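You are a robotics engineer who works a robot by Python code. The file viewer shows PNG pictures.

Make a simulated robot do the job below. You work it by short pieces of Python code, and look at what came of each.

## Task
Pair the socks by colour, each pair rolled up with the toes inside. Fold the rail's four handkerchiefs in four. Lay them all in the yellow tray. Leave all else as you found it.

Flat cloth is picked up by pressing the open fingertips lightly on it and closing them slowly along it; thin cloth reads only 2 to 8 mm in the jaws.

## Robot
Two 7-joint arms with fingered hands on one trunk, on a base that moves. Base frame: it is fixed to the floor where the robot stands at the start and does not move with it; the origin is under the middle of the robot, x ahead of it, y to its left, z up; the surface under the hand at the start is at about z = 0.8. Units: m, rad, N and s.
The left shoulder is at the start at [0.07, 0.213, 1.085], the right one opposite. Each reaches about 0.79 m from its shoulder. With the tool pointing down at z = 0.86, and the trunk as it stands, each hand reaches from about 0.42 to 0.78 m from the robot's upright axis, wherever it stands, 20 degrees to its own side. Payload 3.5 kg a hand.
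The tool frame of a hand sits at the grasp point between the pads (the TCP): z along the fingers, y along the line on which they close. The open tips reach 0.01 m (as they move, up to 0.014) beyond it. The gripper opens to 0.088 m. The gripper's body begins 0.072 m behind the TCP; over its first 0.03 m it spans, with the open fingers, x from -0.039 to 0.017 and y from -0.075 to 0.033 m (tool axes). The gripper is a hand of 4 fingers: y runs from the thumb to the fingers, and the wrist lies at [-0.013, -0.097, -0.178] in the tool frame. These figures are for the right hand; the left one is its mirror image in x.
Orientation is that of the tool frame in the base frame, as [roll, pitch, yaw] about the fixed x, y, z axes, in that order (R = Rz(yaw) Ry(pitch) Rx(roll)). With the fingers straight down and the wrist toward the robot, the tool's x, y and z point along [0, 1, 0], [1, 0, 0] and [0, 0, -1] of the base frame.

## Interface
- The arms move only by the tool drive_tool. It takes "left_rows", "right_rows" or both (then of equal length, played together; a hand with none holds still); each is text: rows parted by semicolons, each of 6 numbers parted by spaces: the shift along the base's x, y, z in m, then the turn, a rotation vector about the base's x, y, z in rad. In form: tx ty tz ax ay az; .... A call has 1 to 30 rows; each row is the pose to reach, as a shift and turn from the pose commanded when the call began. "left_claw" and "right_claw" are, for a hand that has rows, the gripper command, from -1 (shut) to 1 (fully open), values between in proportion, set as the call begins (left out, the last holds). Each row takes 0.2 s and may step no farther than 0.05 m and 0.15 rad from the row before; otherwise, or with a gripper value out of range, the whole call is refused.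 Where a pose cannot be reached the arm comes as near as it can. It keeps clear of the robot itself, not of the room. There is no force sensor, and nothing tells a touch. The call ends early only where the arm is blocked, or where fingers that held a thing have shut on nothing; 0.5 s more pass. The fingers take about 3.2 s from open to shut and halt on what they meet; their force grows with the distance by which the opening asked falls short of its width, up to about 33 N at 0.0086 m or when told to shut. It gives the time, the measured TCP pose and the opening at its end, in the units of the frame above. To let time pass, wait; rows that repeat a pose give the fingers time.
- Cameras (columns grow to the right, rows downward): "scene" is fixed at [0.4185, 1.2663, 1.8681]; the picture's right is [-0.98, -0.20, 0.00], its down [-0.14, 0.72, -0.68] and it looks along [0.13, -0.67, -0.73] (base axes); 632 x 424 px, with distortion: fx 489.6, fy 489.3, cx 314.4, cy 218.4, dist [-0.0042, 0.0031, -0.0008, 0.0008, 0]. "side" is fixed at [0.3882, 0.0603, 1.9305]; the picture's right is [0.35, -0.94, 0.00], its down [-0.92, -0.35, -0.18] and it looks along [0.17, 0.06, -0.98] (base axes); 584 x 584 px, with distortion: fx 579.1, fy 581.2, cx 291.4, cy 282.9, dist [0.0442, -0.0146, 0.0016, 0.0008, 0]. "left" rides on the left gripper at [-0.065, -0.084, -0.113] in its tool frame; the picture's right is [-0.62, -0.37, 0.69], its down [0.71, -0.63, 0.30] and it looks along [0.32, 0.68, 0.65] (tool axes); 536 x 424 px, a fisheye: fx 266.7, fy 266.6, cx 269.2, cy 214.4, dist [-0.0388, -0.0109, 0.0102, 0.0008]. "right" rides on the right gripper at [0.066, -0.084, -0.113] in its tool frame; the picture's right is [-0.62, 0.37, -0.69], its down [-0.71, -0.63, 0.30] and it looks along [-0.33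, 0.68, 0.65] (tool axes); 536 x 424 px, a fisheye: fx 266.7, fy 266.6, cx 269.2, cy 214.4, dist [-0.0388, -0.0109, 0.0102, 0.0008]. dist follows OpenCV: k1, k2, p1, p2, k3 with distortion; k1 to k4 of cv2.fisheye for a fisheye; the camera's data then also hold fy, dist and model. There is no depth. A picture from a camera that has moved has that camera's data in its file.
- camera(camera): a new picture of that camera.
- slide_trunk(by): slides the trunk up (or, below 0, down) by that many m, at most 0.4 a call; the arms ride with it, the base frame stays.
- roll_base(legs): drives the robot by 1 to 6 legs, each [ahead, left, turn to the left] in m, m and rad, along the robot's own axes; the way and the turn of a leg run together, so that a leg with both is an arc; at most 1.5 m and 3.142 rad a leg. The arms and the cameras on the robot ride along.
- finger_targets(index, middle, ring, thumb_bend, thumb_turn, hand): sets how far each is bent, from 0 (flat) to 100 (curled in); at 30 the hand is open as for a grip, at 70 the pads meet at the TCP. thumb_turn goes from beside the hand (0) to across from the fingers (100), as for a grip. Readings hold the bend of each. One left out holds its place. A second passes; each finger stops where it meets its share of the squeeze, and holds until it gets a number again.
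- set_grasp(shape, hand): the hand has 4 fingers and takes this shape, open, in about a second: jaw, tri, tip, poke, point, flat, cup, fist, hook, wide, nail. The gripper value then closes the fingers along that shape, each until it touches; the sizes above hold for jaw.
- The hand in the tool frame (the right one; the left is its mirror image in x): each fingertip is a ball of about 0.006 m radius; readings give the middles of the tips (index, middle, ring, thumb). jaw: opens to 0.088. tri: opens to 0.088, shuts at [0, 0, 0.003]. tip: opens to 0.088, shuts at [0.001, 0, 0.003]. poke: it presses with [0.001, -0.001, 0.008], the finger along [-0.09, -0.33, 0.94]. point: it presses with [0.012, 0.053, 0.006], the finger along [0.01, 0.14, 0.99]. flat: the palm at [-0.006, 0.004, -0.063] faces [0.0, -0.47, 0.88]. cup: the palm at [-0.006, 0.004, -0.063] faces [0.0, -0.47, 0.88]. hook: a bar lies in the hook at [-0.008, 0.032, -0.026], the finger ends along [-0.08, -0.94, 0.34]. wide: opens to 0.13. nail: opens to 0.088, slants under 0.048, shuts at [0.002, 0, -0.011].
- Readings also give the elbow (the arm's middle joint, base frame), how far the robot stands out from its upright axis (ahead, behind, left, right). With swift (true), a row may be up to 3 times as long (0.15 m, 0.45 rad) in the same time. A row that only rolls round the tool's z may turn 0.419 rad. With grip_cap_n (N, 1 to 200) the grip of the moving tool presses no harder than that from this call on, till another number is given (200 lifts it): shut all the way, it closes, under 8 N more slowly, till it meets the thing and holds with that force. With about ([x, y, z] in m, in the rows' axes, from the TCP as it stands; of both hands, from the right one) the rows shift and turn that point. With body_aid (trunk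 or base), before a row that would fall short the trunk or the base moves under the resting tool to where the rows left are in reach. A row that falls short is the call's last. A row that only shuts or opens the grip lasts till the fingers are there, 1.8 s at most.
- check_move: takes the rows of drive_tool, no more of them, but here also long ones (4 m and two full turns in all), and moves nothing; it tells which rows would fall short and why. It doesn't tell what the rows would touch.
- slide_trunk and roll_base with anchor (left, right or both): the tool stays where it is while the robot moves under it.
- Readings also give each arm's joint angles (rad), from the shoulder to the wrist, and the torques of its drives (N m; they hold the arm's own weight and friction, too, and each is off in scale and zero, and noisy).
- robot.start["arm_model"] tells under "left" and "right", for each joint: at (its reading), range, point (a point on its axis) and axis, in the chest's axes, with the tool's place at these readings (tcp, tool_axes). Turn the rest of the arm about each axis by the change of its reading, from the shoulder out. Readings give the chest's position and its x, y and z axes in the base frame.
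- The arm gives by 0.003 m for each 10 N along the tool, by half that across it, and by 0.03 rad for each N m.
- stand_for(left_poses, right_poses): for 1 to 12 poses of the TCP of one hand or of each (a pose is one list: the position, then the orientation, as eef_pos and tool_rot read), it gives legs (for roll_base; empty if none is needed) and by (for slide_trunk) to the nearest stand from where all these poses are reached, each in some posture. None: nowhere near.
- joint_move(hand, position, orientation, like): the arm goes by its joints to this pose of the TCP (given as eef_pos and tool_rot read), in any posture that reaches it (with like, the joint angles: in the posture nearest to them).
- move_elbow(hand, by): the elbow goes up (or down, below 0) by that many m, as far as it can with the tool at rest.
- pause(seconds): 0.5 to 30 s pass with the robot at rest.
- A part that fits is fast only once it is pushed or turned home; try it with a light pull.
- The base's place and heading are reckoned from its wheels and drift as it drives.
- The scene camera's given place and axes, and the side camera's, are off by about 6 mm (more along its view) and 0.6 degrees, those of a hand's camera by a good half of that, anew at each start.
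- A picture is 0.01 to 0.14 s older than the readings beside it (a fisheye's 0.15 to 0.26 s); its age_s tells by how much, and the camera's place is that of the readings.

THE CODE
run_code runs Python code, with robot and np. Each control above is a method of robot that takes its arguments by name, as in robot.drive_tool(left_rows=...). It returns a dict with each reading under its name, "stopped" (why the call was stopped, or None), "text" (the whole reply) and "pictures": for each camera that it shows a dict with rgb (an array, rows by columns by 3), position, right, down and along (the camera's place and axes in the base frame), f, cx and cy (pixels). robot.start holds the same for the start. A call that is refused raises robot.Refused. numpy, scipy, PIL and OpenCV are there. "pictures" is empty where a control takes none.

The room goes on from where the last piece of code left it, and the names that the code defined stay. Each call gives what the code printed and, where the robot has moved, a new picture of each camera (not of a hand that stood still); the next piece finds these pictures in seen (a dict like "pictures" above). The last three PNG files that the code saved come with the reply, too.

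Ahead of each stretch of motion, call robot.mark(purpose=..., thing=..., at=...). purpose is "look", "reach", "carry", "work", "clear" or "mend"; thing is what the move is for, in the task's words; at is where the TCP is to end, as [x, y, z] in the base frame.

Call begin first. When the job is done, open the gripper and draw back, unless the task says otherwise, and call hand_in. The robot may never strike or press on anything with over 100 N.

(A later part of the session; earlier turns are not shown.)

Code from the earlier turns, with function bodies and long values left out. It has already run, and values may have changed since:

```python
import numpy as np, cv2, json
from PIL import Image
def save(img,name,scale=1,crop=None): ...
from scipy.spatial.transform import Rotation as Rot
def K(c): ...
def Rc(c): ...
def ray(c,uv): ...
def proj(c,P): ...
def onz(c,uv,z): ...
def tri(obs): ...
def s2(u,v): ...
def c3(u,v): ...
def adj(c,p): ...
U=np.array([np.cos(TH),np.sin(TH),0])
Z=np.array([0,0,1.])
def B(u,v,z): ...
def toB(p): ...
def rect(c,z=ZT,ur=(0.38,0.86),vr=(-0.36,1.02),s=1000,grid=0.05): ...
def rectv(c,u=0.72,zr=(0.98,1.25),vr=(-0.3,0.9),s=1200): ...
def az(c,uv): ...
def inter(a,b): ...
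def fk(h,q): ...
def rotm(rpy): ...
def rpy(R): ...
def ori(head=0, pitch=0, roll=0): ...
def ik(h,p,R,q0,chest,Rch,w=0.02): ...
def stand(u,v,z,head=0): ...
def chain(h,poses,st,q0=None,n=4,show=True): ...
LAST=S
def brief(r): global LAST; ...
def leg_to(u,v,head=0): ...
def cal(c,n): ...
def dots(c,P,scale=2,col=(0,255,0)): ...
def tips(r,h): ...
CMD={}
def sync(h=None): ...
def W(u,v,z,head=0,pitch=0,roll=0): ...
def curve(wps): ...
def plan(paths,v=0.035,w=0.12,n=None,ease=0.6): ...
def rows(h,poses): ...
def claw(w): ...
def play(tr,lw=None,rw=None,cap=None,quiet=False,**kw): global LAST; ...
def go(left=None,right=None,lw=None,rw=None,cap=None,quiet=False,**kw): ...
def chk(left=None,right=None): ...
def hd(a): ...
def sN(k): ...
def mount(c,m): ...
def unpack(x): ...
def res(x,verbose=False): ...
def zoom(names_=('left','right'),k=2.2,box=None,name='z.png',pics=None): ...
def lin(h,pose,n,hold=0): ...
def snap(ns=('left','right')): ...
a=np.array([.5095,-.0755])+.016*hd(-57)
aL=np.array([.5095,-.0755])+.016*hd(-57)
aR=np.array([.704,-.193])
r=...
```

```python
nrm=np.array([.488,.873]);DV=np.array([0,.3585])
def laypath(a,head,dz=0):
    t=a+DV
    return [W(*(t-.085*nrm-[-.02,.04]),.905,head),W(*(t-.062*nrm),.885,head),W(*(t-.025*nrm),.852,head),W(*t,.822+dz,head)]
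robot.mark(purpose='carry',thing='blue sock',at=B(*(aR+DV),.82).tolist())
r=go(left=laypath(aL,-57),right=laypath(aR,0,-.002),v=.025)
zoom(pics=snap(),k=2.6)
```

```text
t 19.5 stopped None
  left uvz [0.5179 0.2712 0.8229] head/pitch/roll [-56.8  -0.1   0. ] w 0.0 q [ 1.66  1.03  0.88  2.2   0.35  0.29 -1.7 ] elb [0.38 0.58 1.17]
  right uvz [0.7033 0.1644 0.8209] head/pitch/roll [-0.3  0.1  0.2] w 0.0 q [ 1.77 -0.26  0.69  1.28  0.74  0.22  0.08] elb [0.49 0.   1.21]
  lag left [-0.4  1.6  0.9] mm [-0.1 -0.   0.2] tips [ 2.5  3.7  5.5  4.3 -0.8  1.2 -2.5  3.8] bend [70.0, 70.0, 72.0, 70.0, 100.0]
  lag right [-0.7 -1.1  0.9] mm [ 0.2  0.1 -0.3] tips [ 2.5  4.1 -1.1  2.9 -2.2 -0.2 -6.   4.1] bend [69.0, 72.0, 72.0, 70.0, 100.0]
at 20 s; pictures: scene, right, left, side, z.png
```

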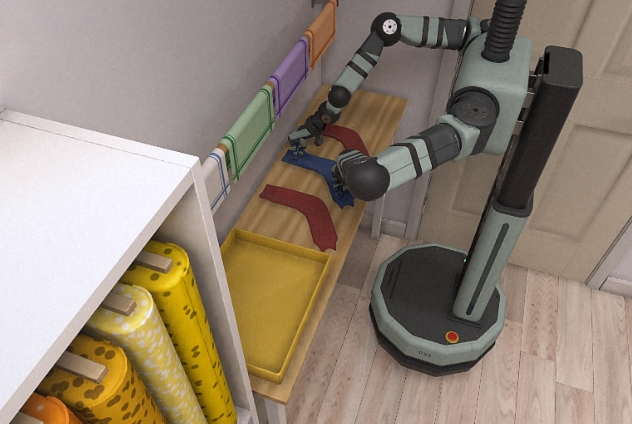

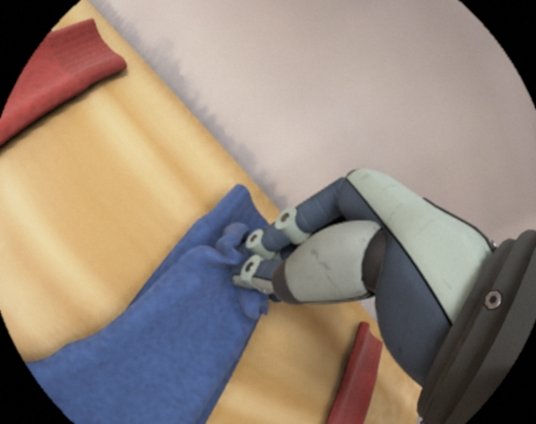

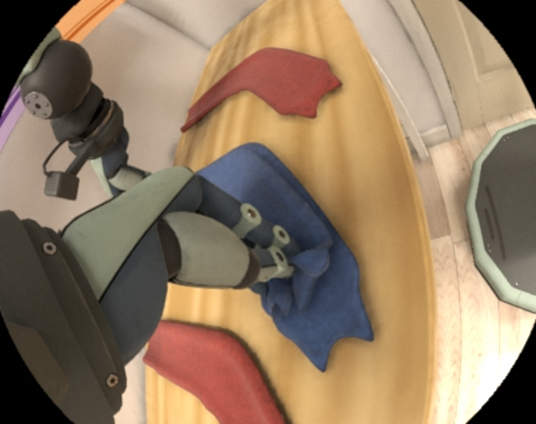

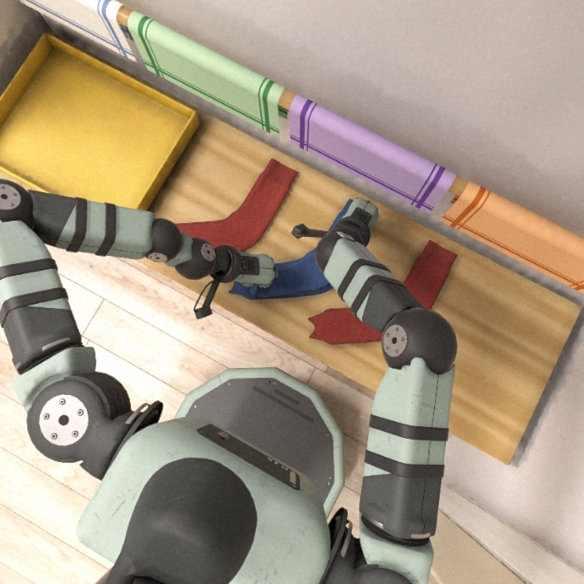

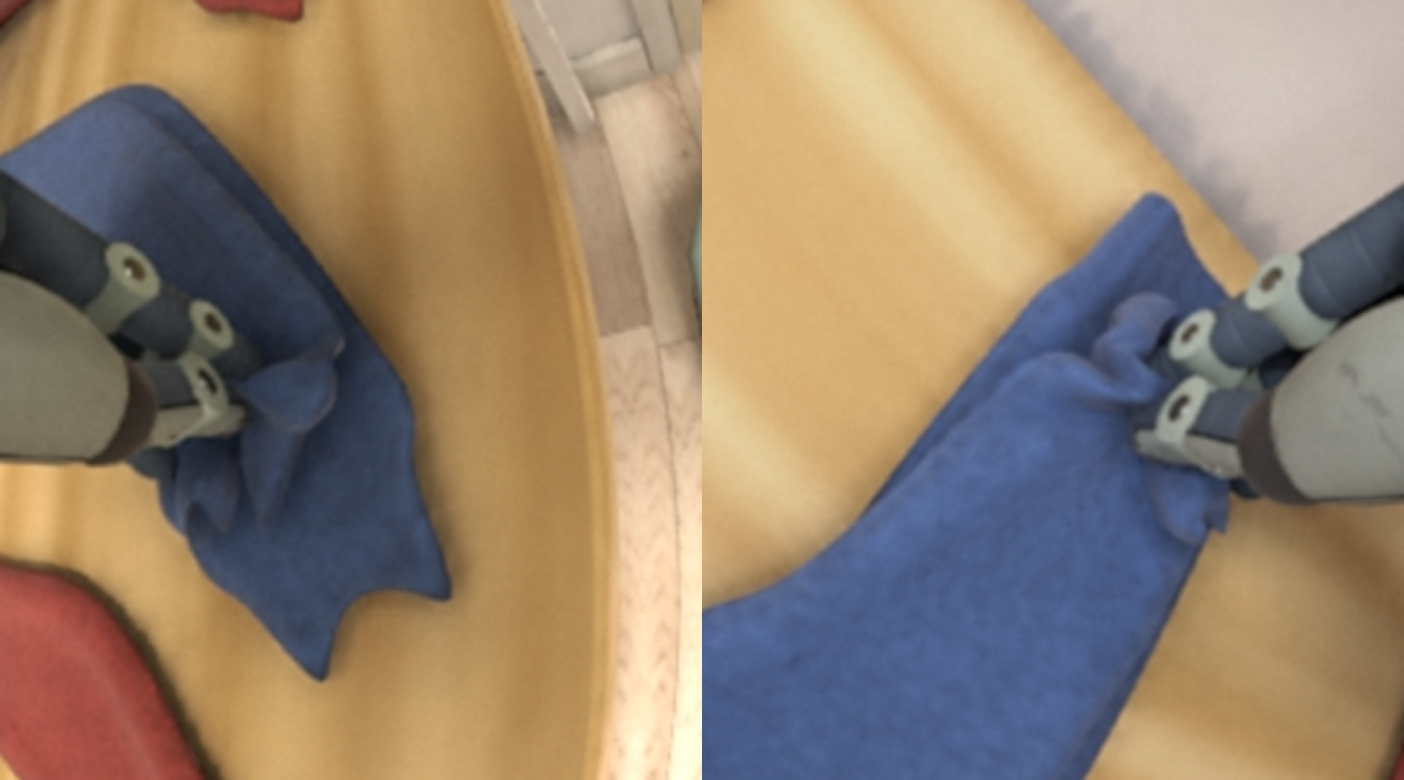

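```python
tL=aL+DV-.020*hd(-57)+.004*hd(-147); tR=aR+DV+[.019,.002]
robot.mark(purpose='clear',thing='blue sock',at=B(*tR,.82).tolist())
r=play({'left':lin('left',W(*tL,.820,-57),7,1),'right':lin('right',W(*tR,.818),7,1)},lw=.042,rw=.042)
zoom(pics=snap(),k=2.6)
```

```text
t 22.4 stopped None
  left uvz [0.5034 0.2834 0.8217] head/pitch/roll [-56.8  -0.1   0. ] w 0.0416 q [ 1.67  1.1   0.85  2.24  0.34  0.3  -1.75] elb [0.36 0.59 1.17]
  right uvz [0.7228 0.1664 0.8192] head/pitch/roll [-0.3  0.1  0.2] w 0.0427 q [ 1.71 -0.25  0.73  1.15  0.75  0.2  -0.03] elb [0.49 0.   1.19]
  lag left [-0.6 -0.8  1.7] mm [-0.1 -0.   0.2] tips [ 26.5   2.8  26.9   3.4  26.7   0.2 -28.    3. ] bend [51.0, 51.0, 51.0, 52.0, 100.0]
  lag right [-0.2 -1.1  1.2] mm [ 0.2  0.1 -0.3] tips [ 26.5   3.   26.9   3.   29.3   0.1 -27.2   2.4] bend [51.0, 51.0, 51.0, 50.0, 100.0]
at 22 s; pictures: scene, right, left, side, z.png
```

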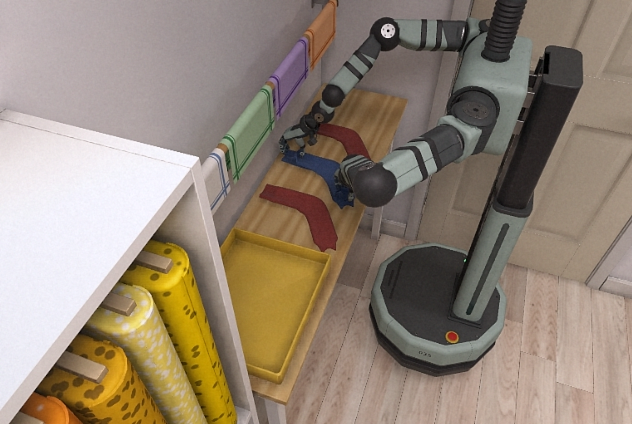

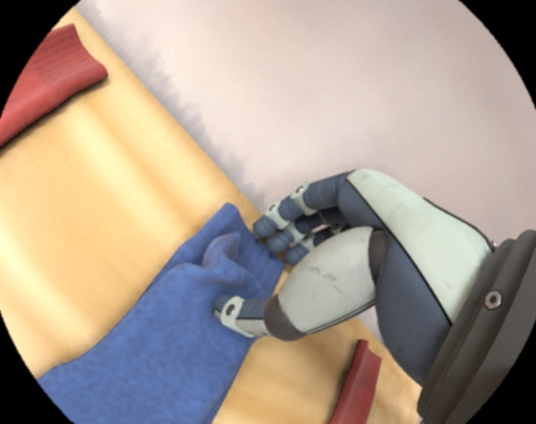

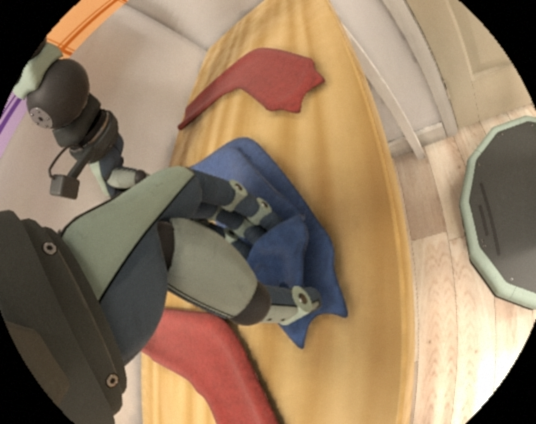

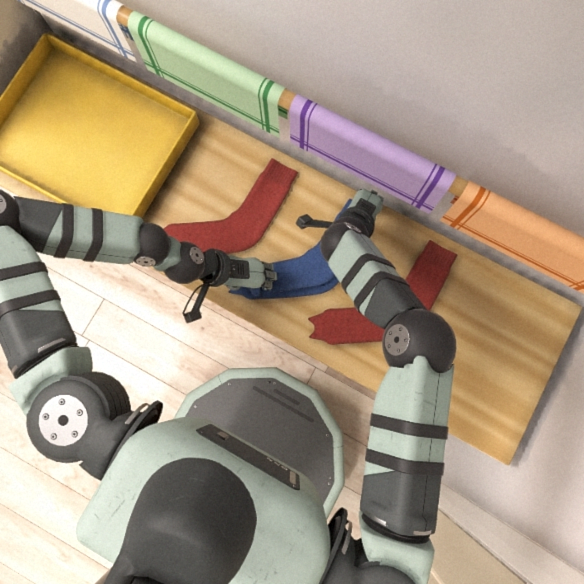

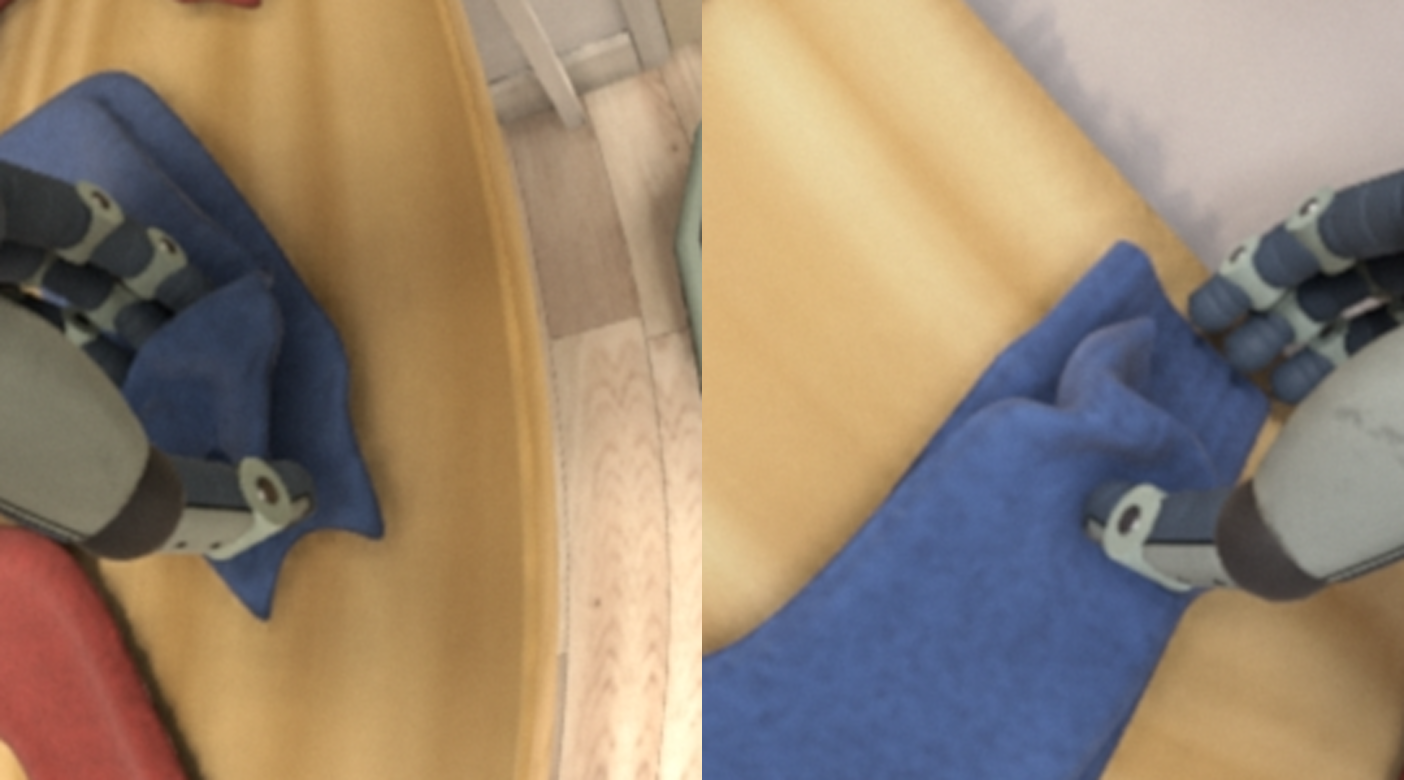

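```python
robot.mark(purpose='clear',thing='blue sock',at=B(.55,.04,.88).tolist())
r=go(right=[W(.715,.160,.86,0),W(.63,.09,.895,20),W(.55,.05,.885,45,-15)],v=.035)
p=snap(('left','right','side'));save(p['right']['rgb'],'a.png',2.5);save(rect(cal(p['side'],'side'),z=.815,ur=(.42,.8),vr=(.05,.45),s=2500,grid=.025),'b.png')
```

```text
t 25.7 stopped None
  left uvz [0.5031 0.285  0.8209] head/pitch/roll [-56.8  -0.1  -0.1] w 0.0416 q [ 1.67  1.1   0.85  2.24  0.34  0.29 -1.75] elb [0.36 0.59 1.17]
  right uvz [0.5495 0.0511 0.8865] head/pitch/roll [ 45.  -14.9   0.4] w 0.0427 q [ 1.97  0.66  0.46  2.32 -0.25  0.61 -1.44] elb [ 0.44 -0.26  1.25]
  lag right [-0.5  1.1  1.5] mm [0.2 0.3 0. ] tips [ 26.5   3.   26.9   3.   29.3   0.1 -27.2   2.4] bend [51.0, 51.0, 51.0, 50.0, 100.0]
at 26 s; pictures: scene, right, side, a.png, b.png
```

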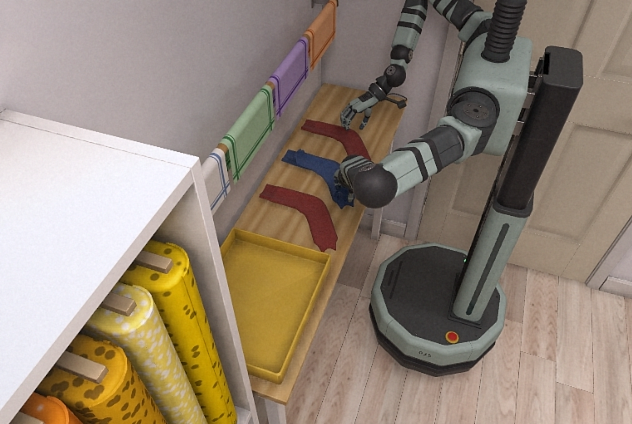

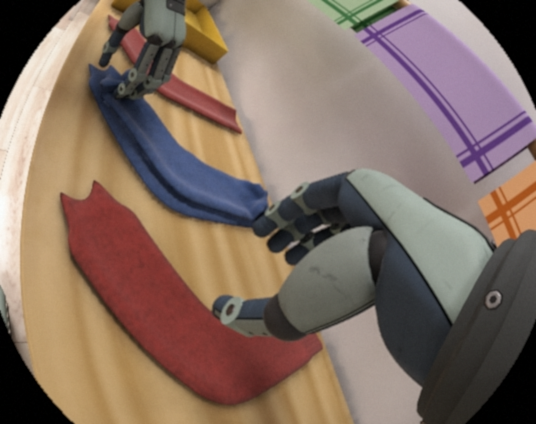

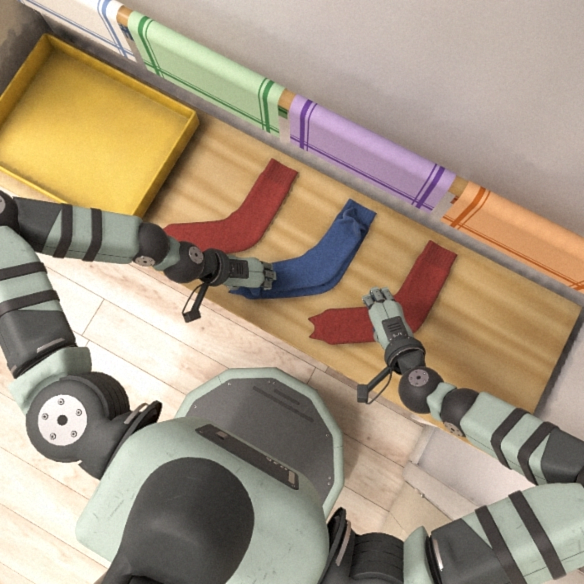

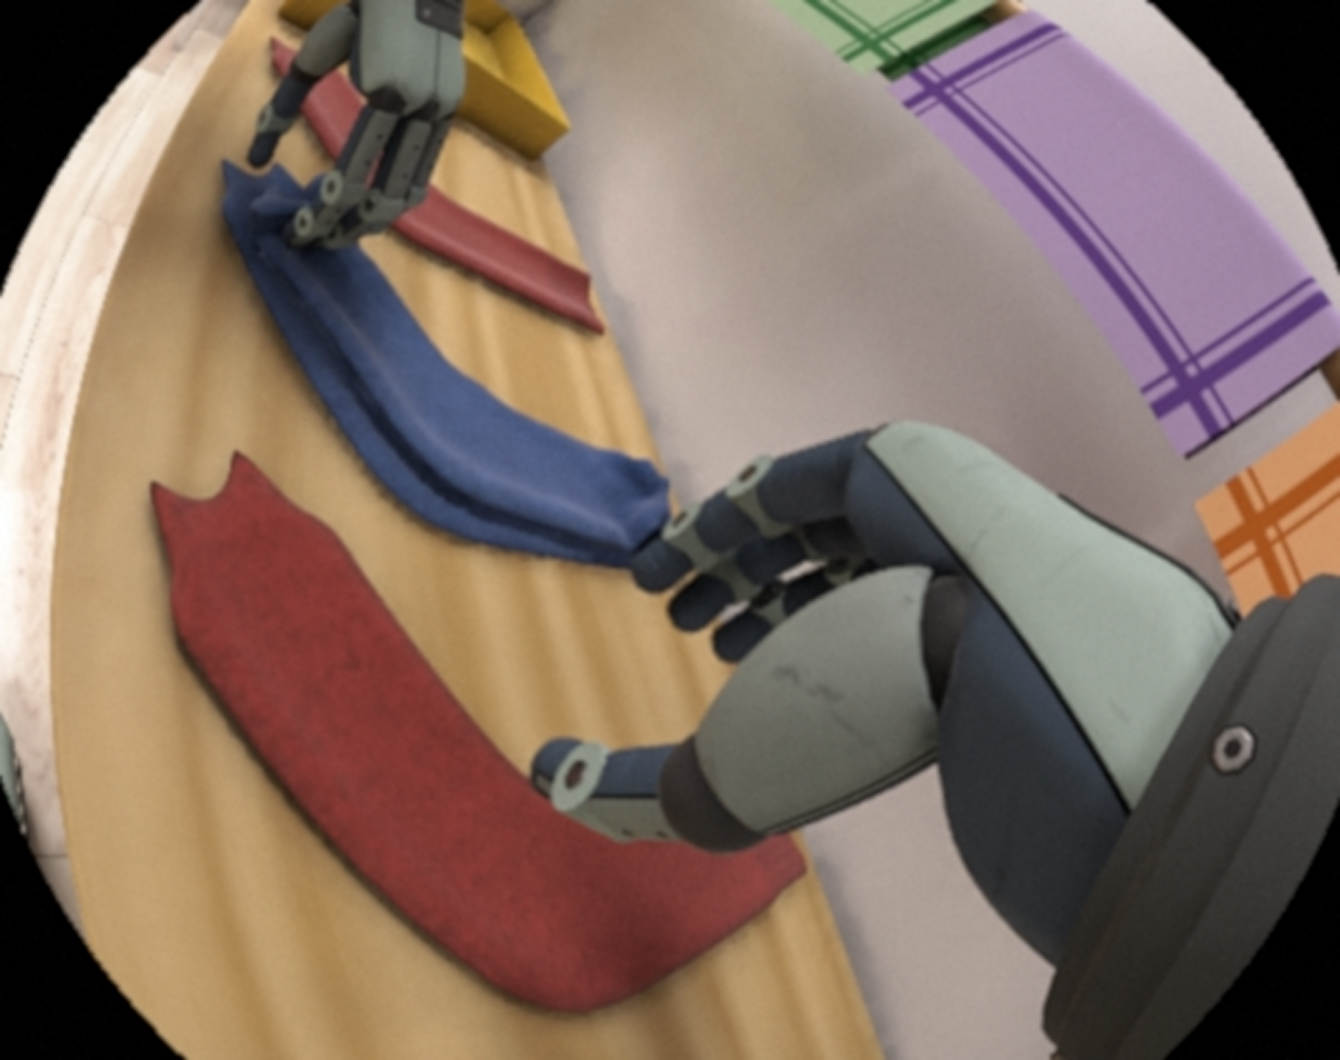

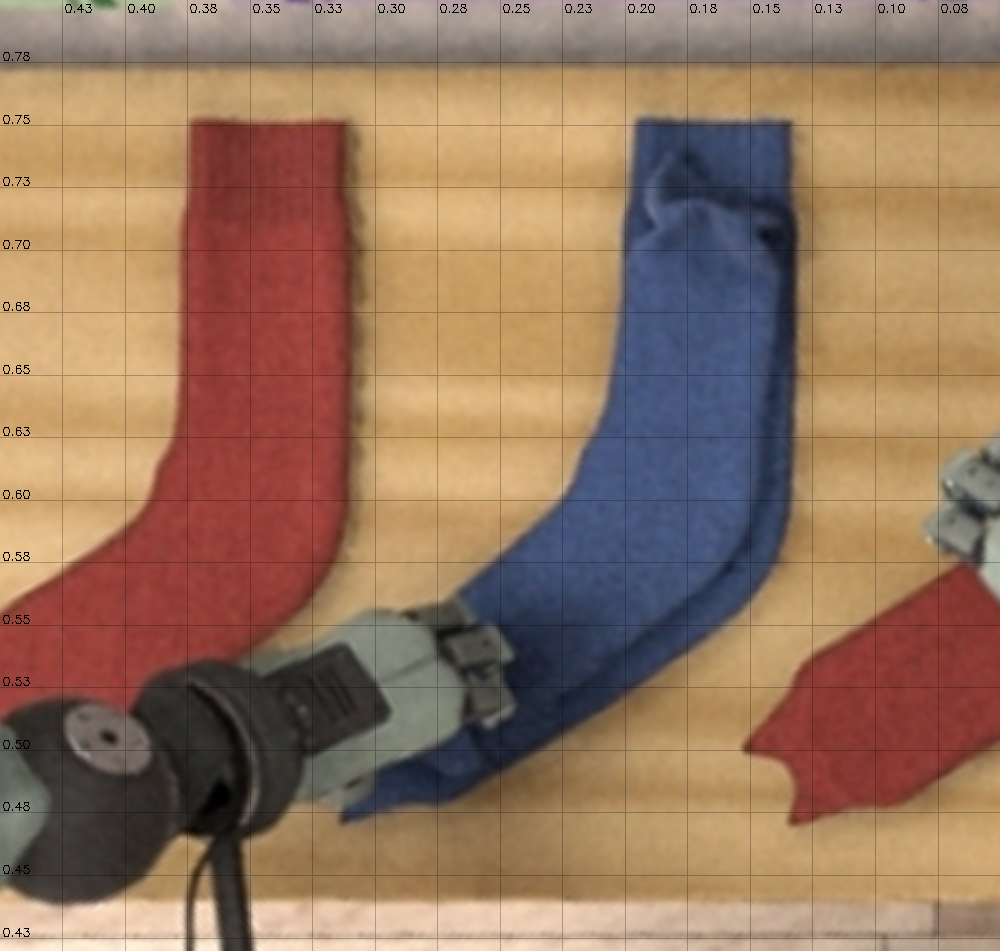

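```python
print(LAST['right_joint torques'])
FT=np.array([.4857,.3215]) # toe middle of the lower sock
def foot(s,w=0,o=None): return (FT if o is None else o)+s*hd(-57)+w*hd(33)
robot.mark(purpose='reach',thing='blue socks, toes',at=B(*foot(.06,0),.811).tolist())
r=go(left=[W(*foot(.040,-.001),.8105,-57,-4)],v=.006)
r=play({'left':lin('left',W(*foot(.058,-.001),.8115,-57,-4),7,2)},lw=0)
p=snap();save(p['left']['rgb'],'a.png',4,(200,150,420,380));save(p['right']['rgb'],'b.png',6,(60,0,220,150))
```

```text
[11.07, 1.81, 2.69, 1.15, -1.16, -0.03, 0.03]
t 26.6 stopped None
  left uvz [0.5061 0.2872 0.8128] head/pitch/roll [-57.   -3.8  -0.2] w 0.0419 q [ 1.61  1.13  0.83  2.21  0.23  0.26 -1.86] elb [0.35 0.59 1.16]
  right uvz [0.5488 0.0511 0.8866] head/pitch/roll [ 45.1 -14.9   0.4] w 0.0427 q [ 1.97  0.67  0.45  2.33 -0.25  0.6  -1.44] elb [ 0.44 -0.26  1.24]
  lag left [-0.6 -0.2  2.3] mm [ 0.1  0.2 -0. ] tips [ 26.5   2.8  26.9   3.4  26.7   0.2 -28.5   3.5] bend [51.0, 51.0, 51.0, 51.0, 100.0]
t 28.9 stopped None
  left uvz [0.5169 0.2728 0.8134] head/pitch/roll [-56.9  -4.1  -0.2] w 0.0 q [ 1.61  1.07  0.85  2.19  0.22  0.27 -1.81] elb [0.37 0.58 1.16]
  right uvz [0.5489 0.0511 0.8866] head/pitch/roll [ 45.  -14.9   0.4] w 0.0427 q [ 1.97  0.67  0.45  2.33 -0.25  0.6  -1.44] elb [ 0.44 -0.26  1.24]
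  lag left [0.5 0.4 1.9] mm [-0.2  0.1  0.1] tips [  1.5   2.8   3.7   2.7   0.3   0.7 -12.1   2.8] bend [70.0, 71.0, 71.0, 68.0, 100.0]
at 29 s; pictures: scene, left, side, a.png, b.png
```

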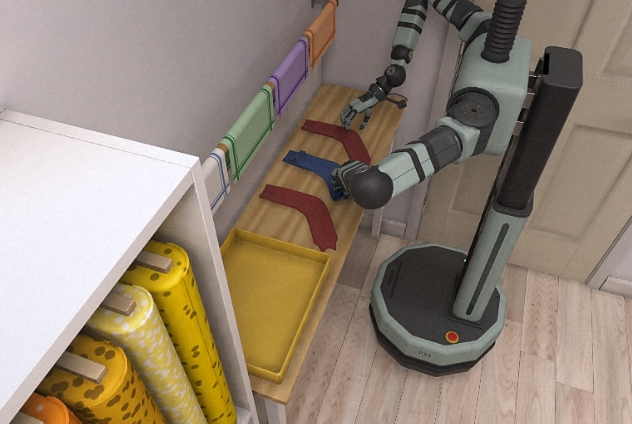

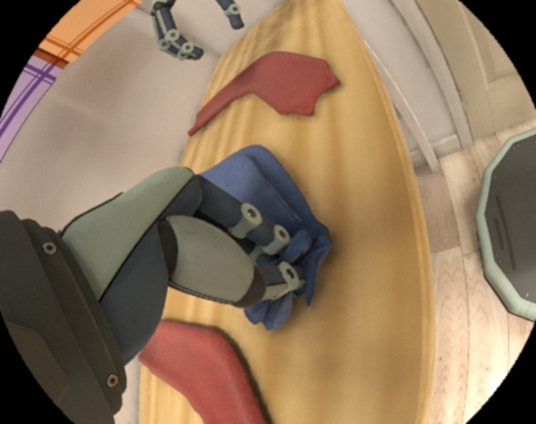

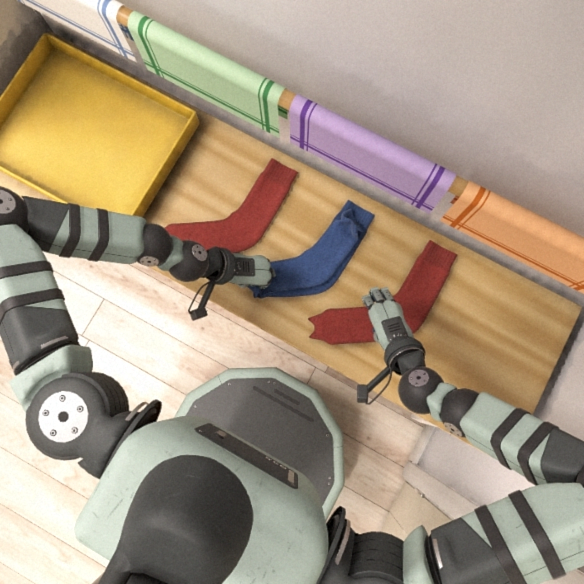

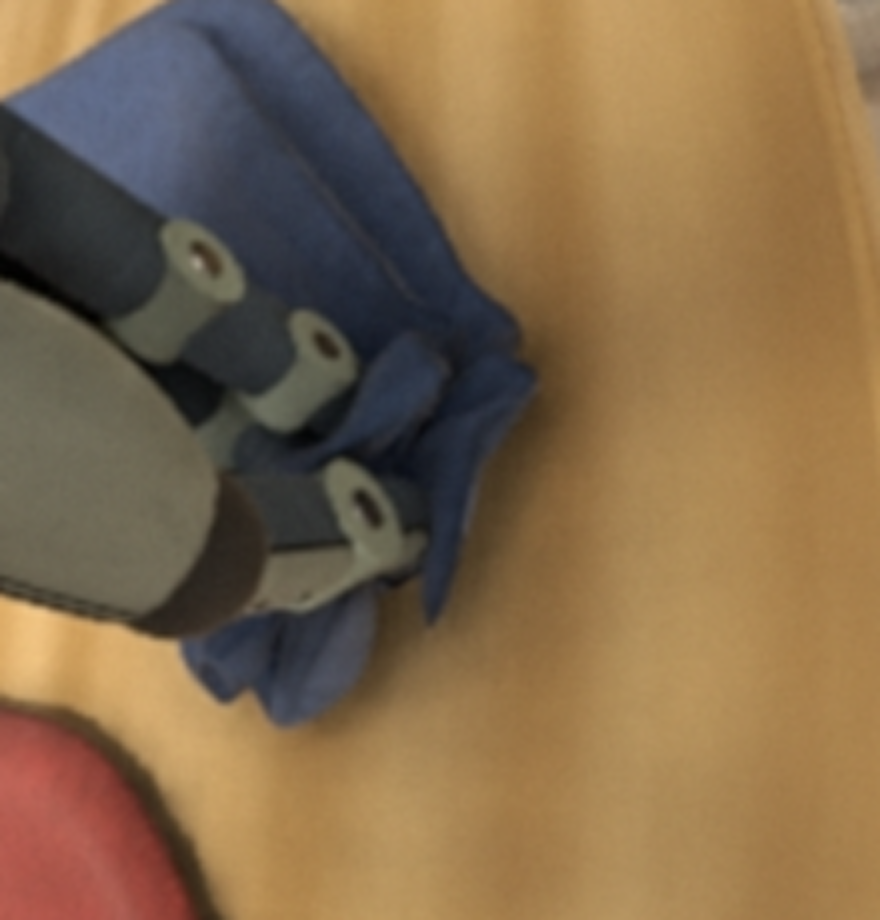

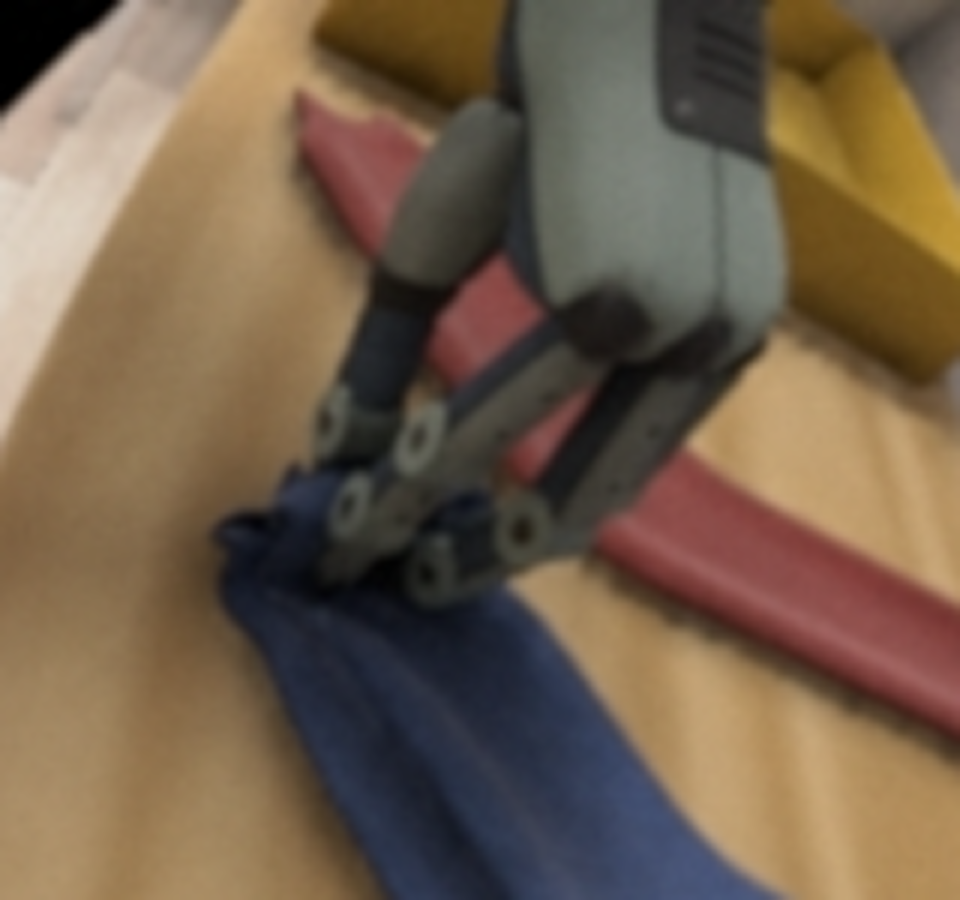

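```python
robot.mark(purpose='work',thing='blue socks, roll from the toes',at=B(*foot(.108,0),.828).tolist())
wp=[W(*foot(.066,0),.832,-57,12),W(*foot(.088,0),.840,-57,38),W(*foot(.108,0),.828,-57,56)]
chk(left=wp)
r=go(left=wp,v=.012,w=.11)
p=snap();save(p['left']['rgb'],'a.png',4,(200,150,420,380));save(p['right']['rgb'],'b.png',6,(60,0,220,150))
```

```text
every row is in reach
left fingertips at the last pose, as now bent (base frame): [[0.565, 0.15, 0.824], [0.581, 0.157, 0.825], [0.593, 0.162, 0.829], [0.568, 0.159, 0.837]]
t 32.9 stopped None
  left uvz [0.5442 0.2305 0.8289] head/pitch/roll [-57.1  56.    0.1] w 0.0 q [ 1.74 -0.07  0.83  1.38  1.18 -0.44 -1.19] elb [0.5  0.29 1.21]
  right uvz [0.5485 0.0512 0.8868] head/pitch/roll [ 45.  -14.9   0.4] w 0.0427 q [ 1.97  0.67  0.46  2.33 -0.25  0.61 -1.44] elb [ 0.44 -0.26  1.25]
  lag left [-0.4 -0.5  0.9] mm [ 0.1 -0.1 -0.1] tips [  1.2   3.2   1.5   3.1  -0.8   0.3 -11.6   3.1] bend [70.0, 71.0, 72.0, 69.0, 100.0]
at 33 s; pictures: scene, left, side, a.png, b.png
```

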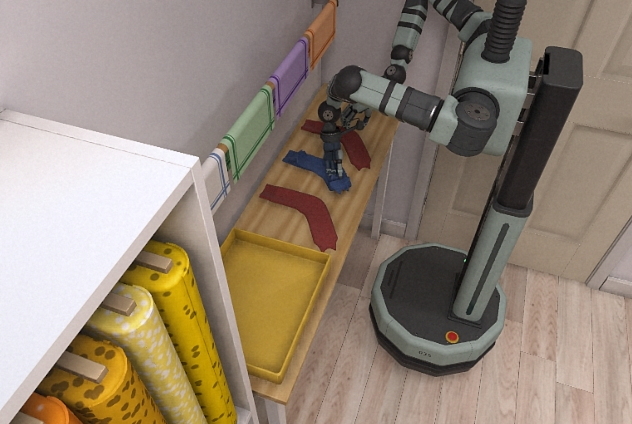

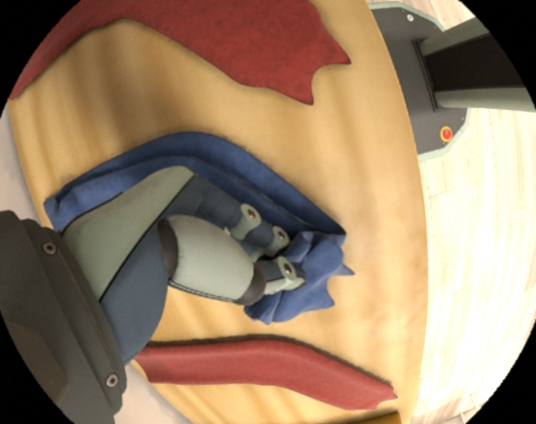

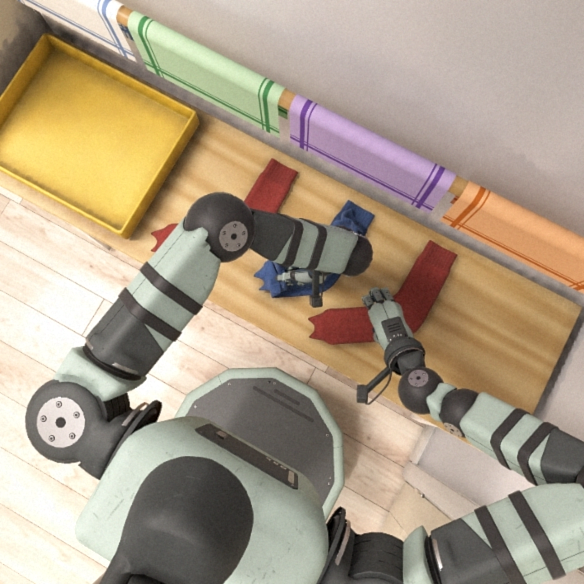

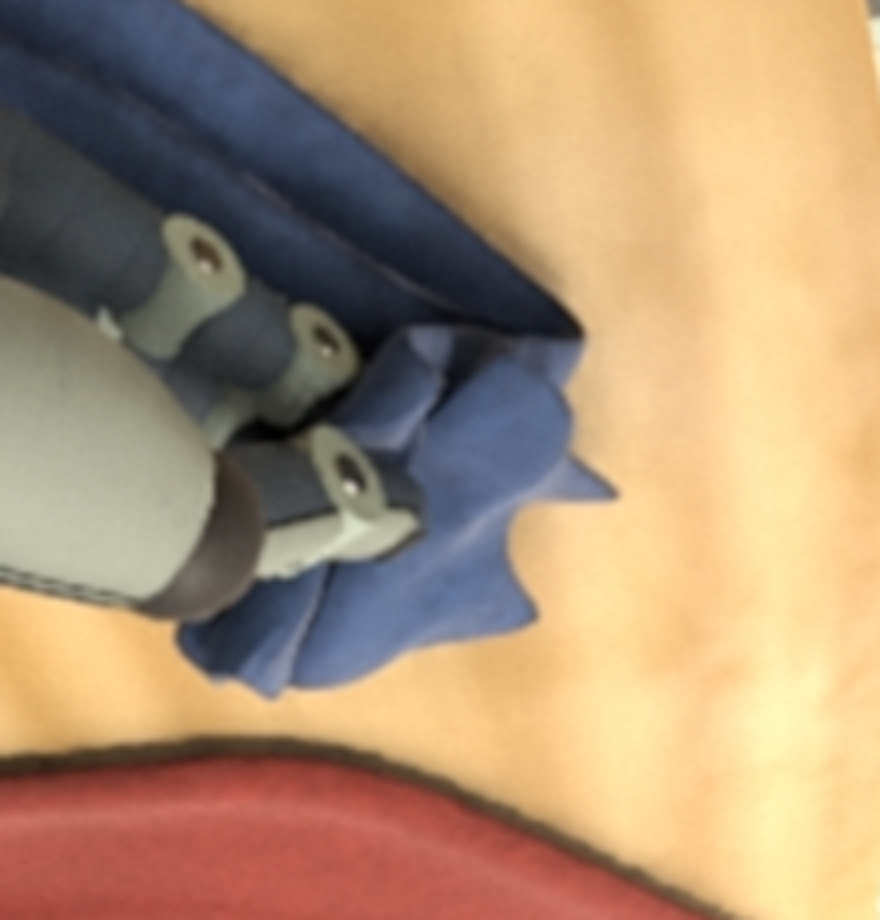

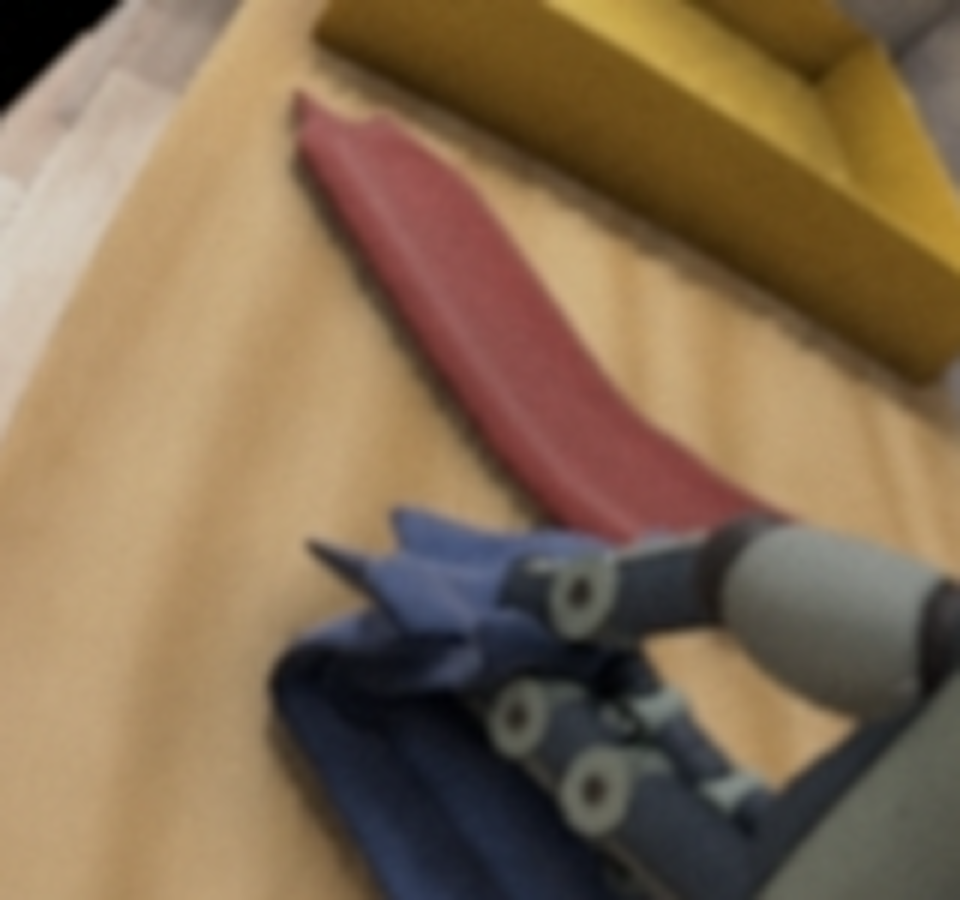

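```python
def top(vr,ur=(.43,.79),z=.82,s=3000,name='t.png',c=None,grid=.02):
    c=c or robot.camera(camera='side')['pictures']['side']
    im=rect(cal(c,'side'),z=z,ur=ur,vr=vr,s=s,grid=grid); Image.fromarray(im).save(name); return im
def virt(c,n,target,fov=.16,px=700,up=Z,gain=1.0):
    c=cal(c,n);a=target-c['position'];d=np.linalg.norm(a);a/=d
    rr=np.cross(a,up);rr/=np.linalg.norm(rr);dn=np.cross(a,rr)
    g=(np.arange(px)/px-.5)*fov;xx,yy=np.meshgrid(g,g)
    Pp=target+xx[...,None]*rr+yy[...,None]*dn
    q=proj(c,Pp.reshape(-1,3)).reshape(px,px,2).astype(np.float32)
    im=cv2.remap(c['rgb'],q[...,0],q[...,1],cv2.INTER_CUBIC)
    return (255*(im/255.)**(1/gain)).astype(np.uint8)
def look(u,v,z=.82,fov=.16,ns=('left','right','side','scene'),name='v.png',px=640):
    p=snap(ns);T=B(u,v,z)
    ims=[virt(p[n],n,T,fov,px,up=U if n=='side' else Z,gain=1.5) for n in ns]
    if len(ims)==4: im=np.vstack([np.hstack(ims[:2]),np.hstack(ims[2:])])
    else: im=np.hstack(ims)
    Image.fromarray(im).save(name);return p
look(*foot(.1));top((.1,.36),(.43,.68),s=3500)
```

```text
at 33 s; pictures: v.png, t.png
```

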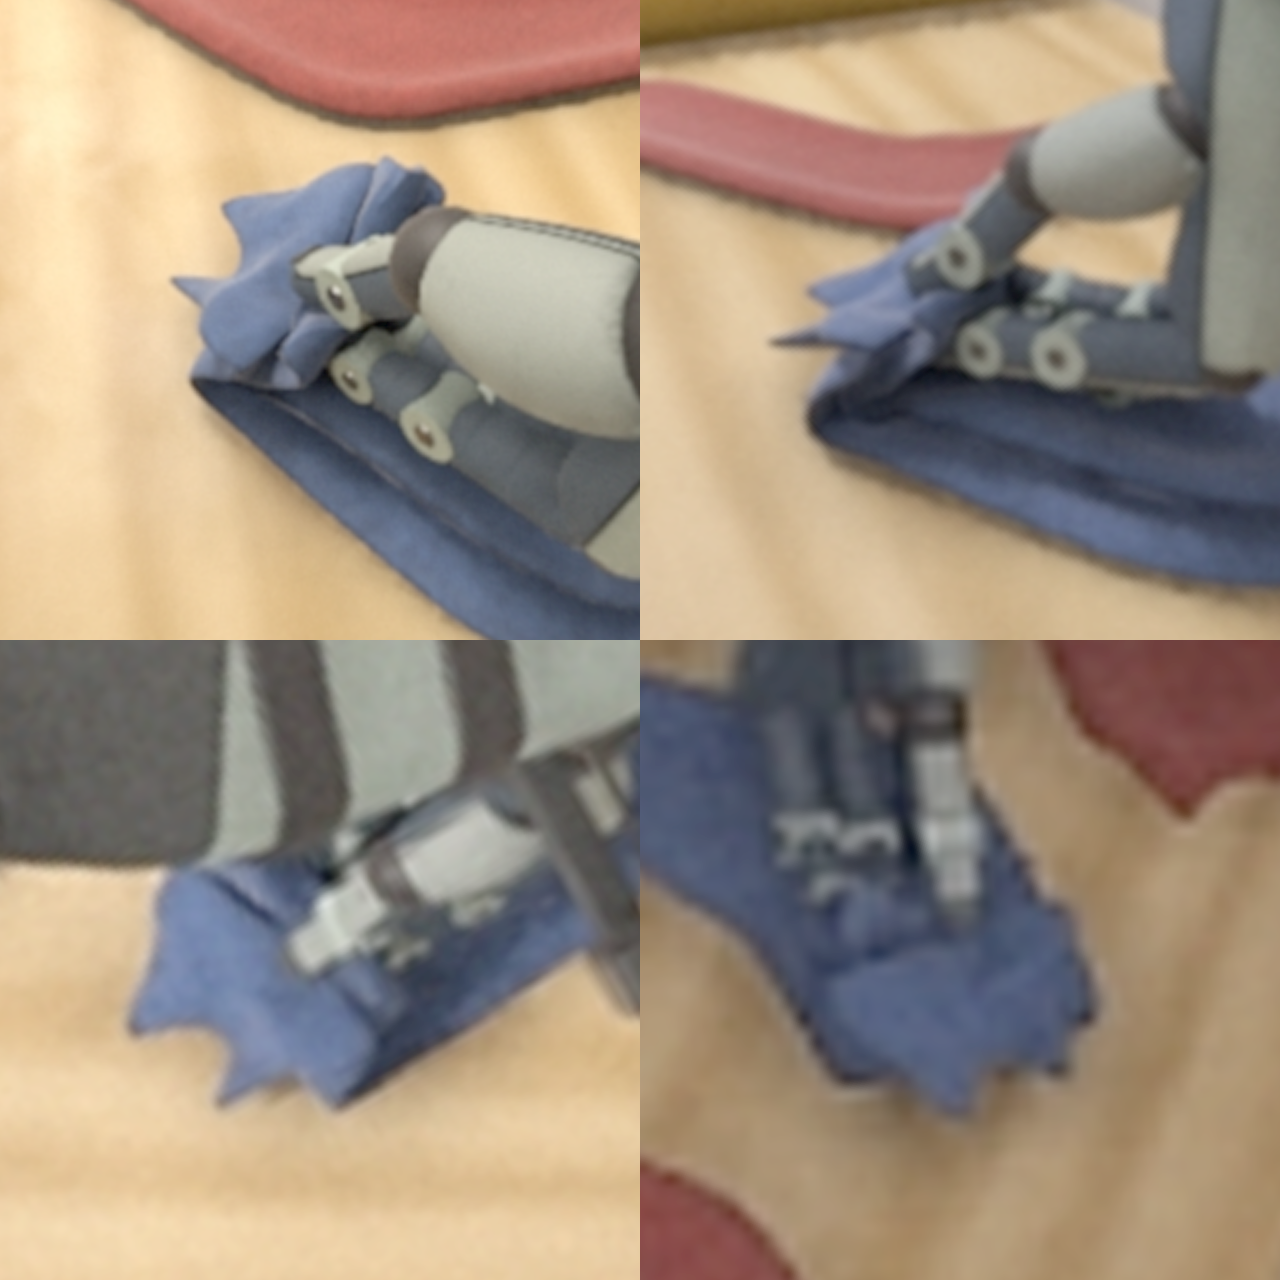

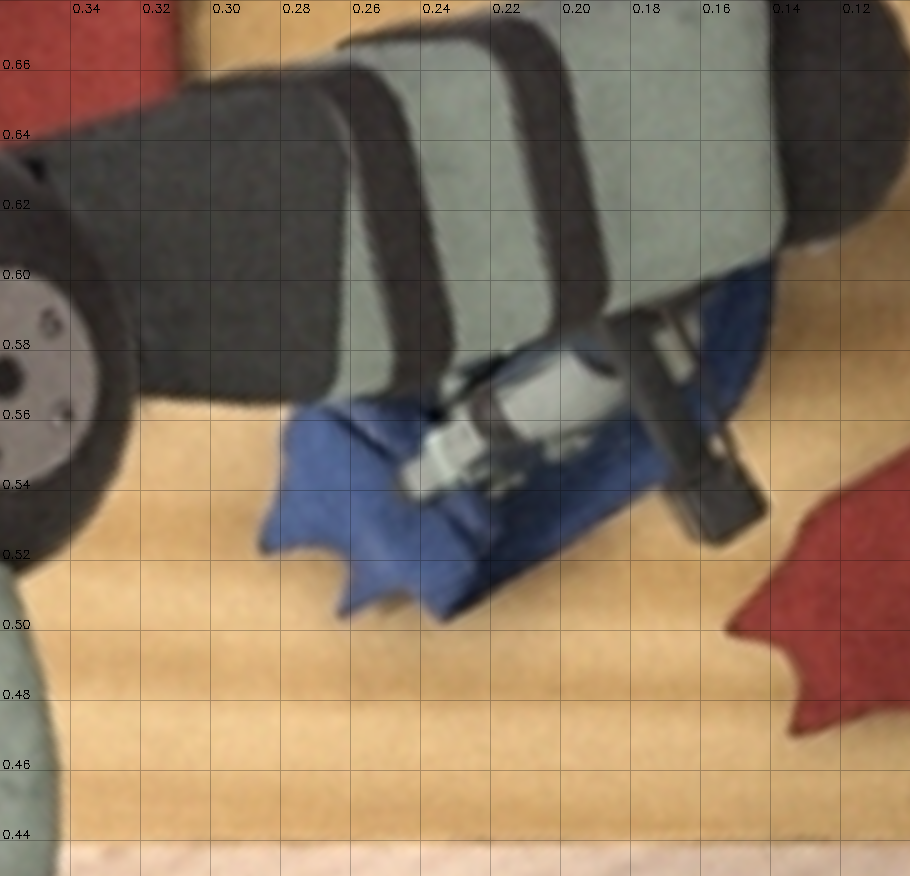

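```python
def by_tip(p2,z,head,pitch,y,roll=0,x=0):
    R=ori(head,pitch,roll); return (B(p2[0],p2[1],z)-R@np.array([x,y,.003]),R)
tp=toB(tips(LAST,'left')[3]); s0=(tp[:2]-FT)@hd(-57); print(tp,s0)
tr=[]
for i in range(1,9):
    t=i*.2; w=min(.04,.0275*t); th=56-8.3*i
    tr.append(by_tip(foot(s0+.016*i/8,0),tp[2]-.006*min(1,max(0,(i-2)/5)),-57,th,-(max(.0116,.0065+w/2))))
robot.mark(purpose='work',thing='blue socks, roll from the toes',at=tr[-1][0].tolist())
r=play({'left':tr},lw=.04)
print(toB(tips(r,'left')))
look(*foot(.11));
```

```text
[0.5398 0.2384 0.8368] 0.09912668502692085
t 34.8 stopped None
  left uvz [0.5623 0.2032 0.8397] head/pitch/roll [-56.9 -10.6   0.2] w 0.0411 q [ 1.57  0.87  0.97  2.1   0.17  0.31 -1.7 ] elb [0.42 0.54 1.16]
  right uvz [0.5487 0.051  0.8867] head/pitch/roll [ 45.  -14.9   0.4] w 0.0427 q [ 1.97  0.67  0.46  2.32 -0.25  0.61 -1.44] elb [ 0.44 -0.26  1.24]
  lag left [-0.  -0.4  1.2] mm [-0.1 -0.3  0.1] tips [ 26.2   2.6  26.3   2.8  25.8  -0.3 -27.    1.7] bend [51.0, 52.0, 52.0, 50.0, 100.0]
[[0.572  0.1782 0.842 ]
 [0.5843 0.186  0.8418]
 [0.5958 0.1948 0.8448]
 [0.548  0.2251 0.833 ]]
at 35 s; pictures: scene, left, side, v.png
```

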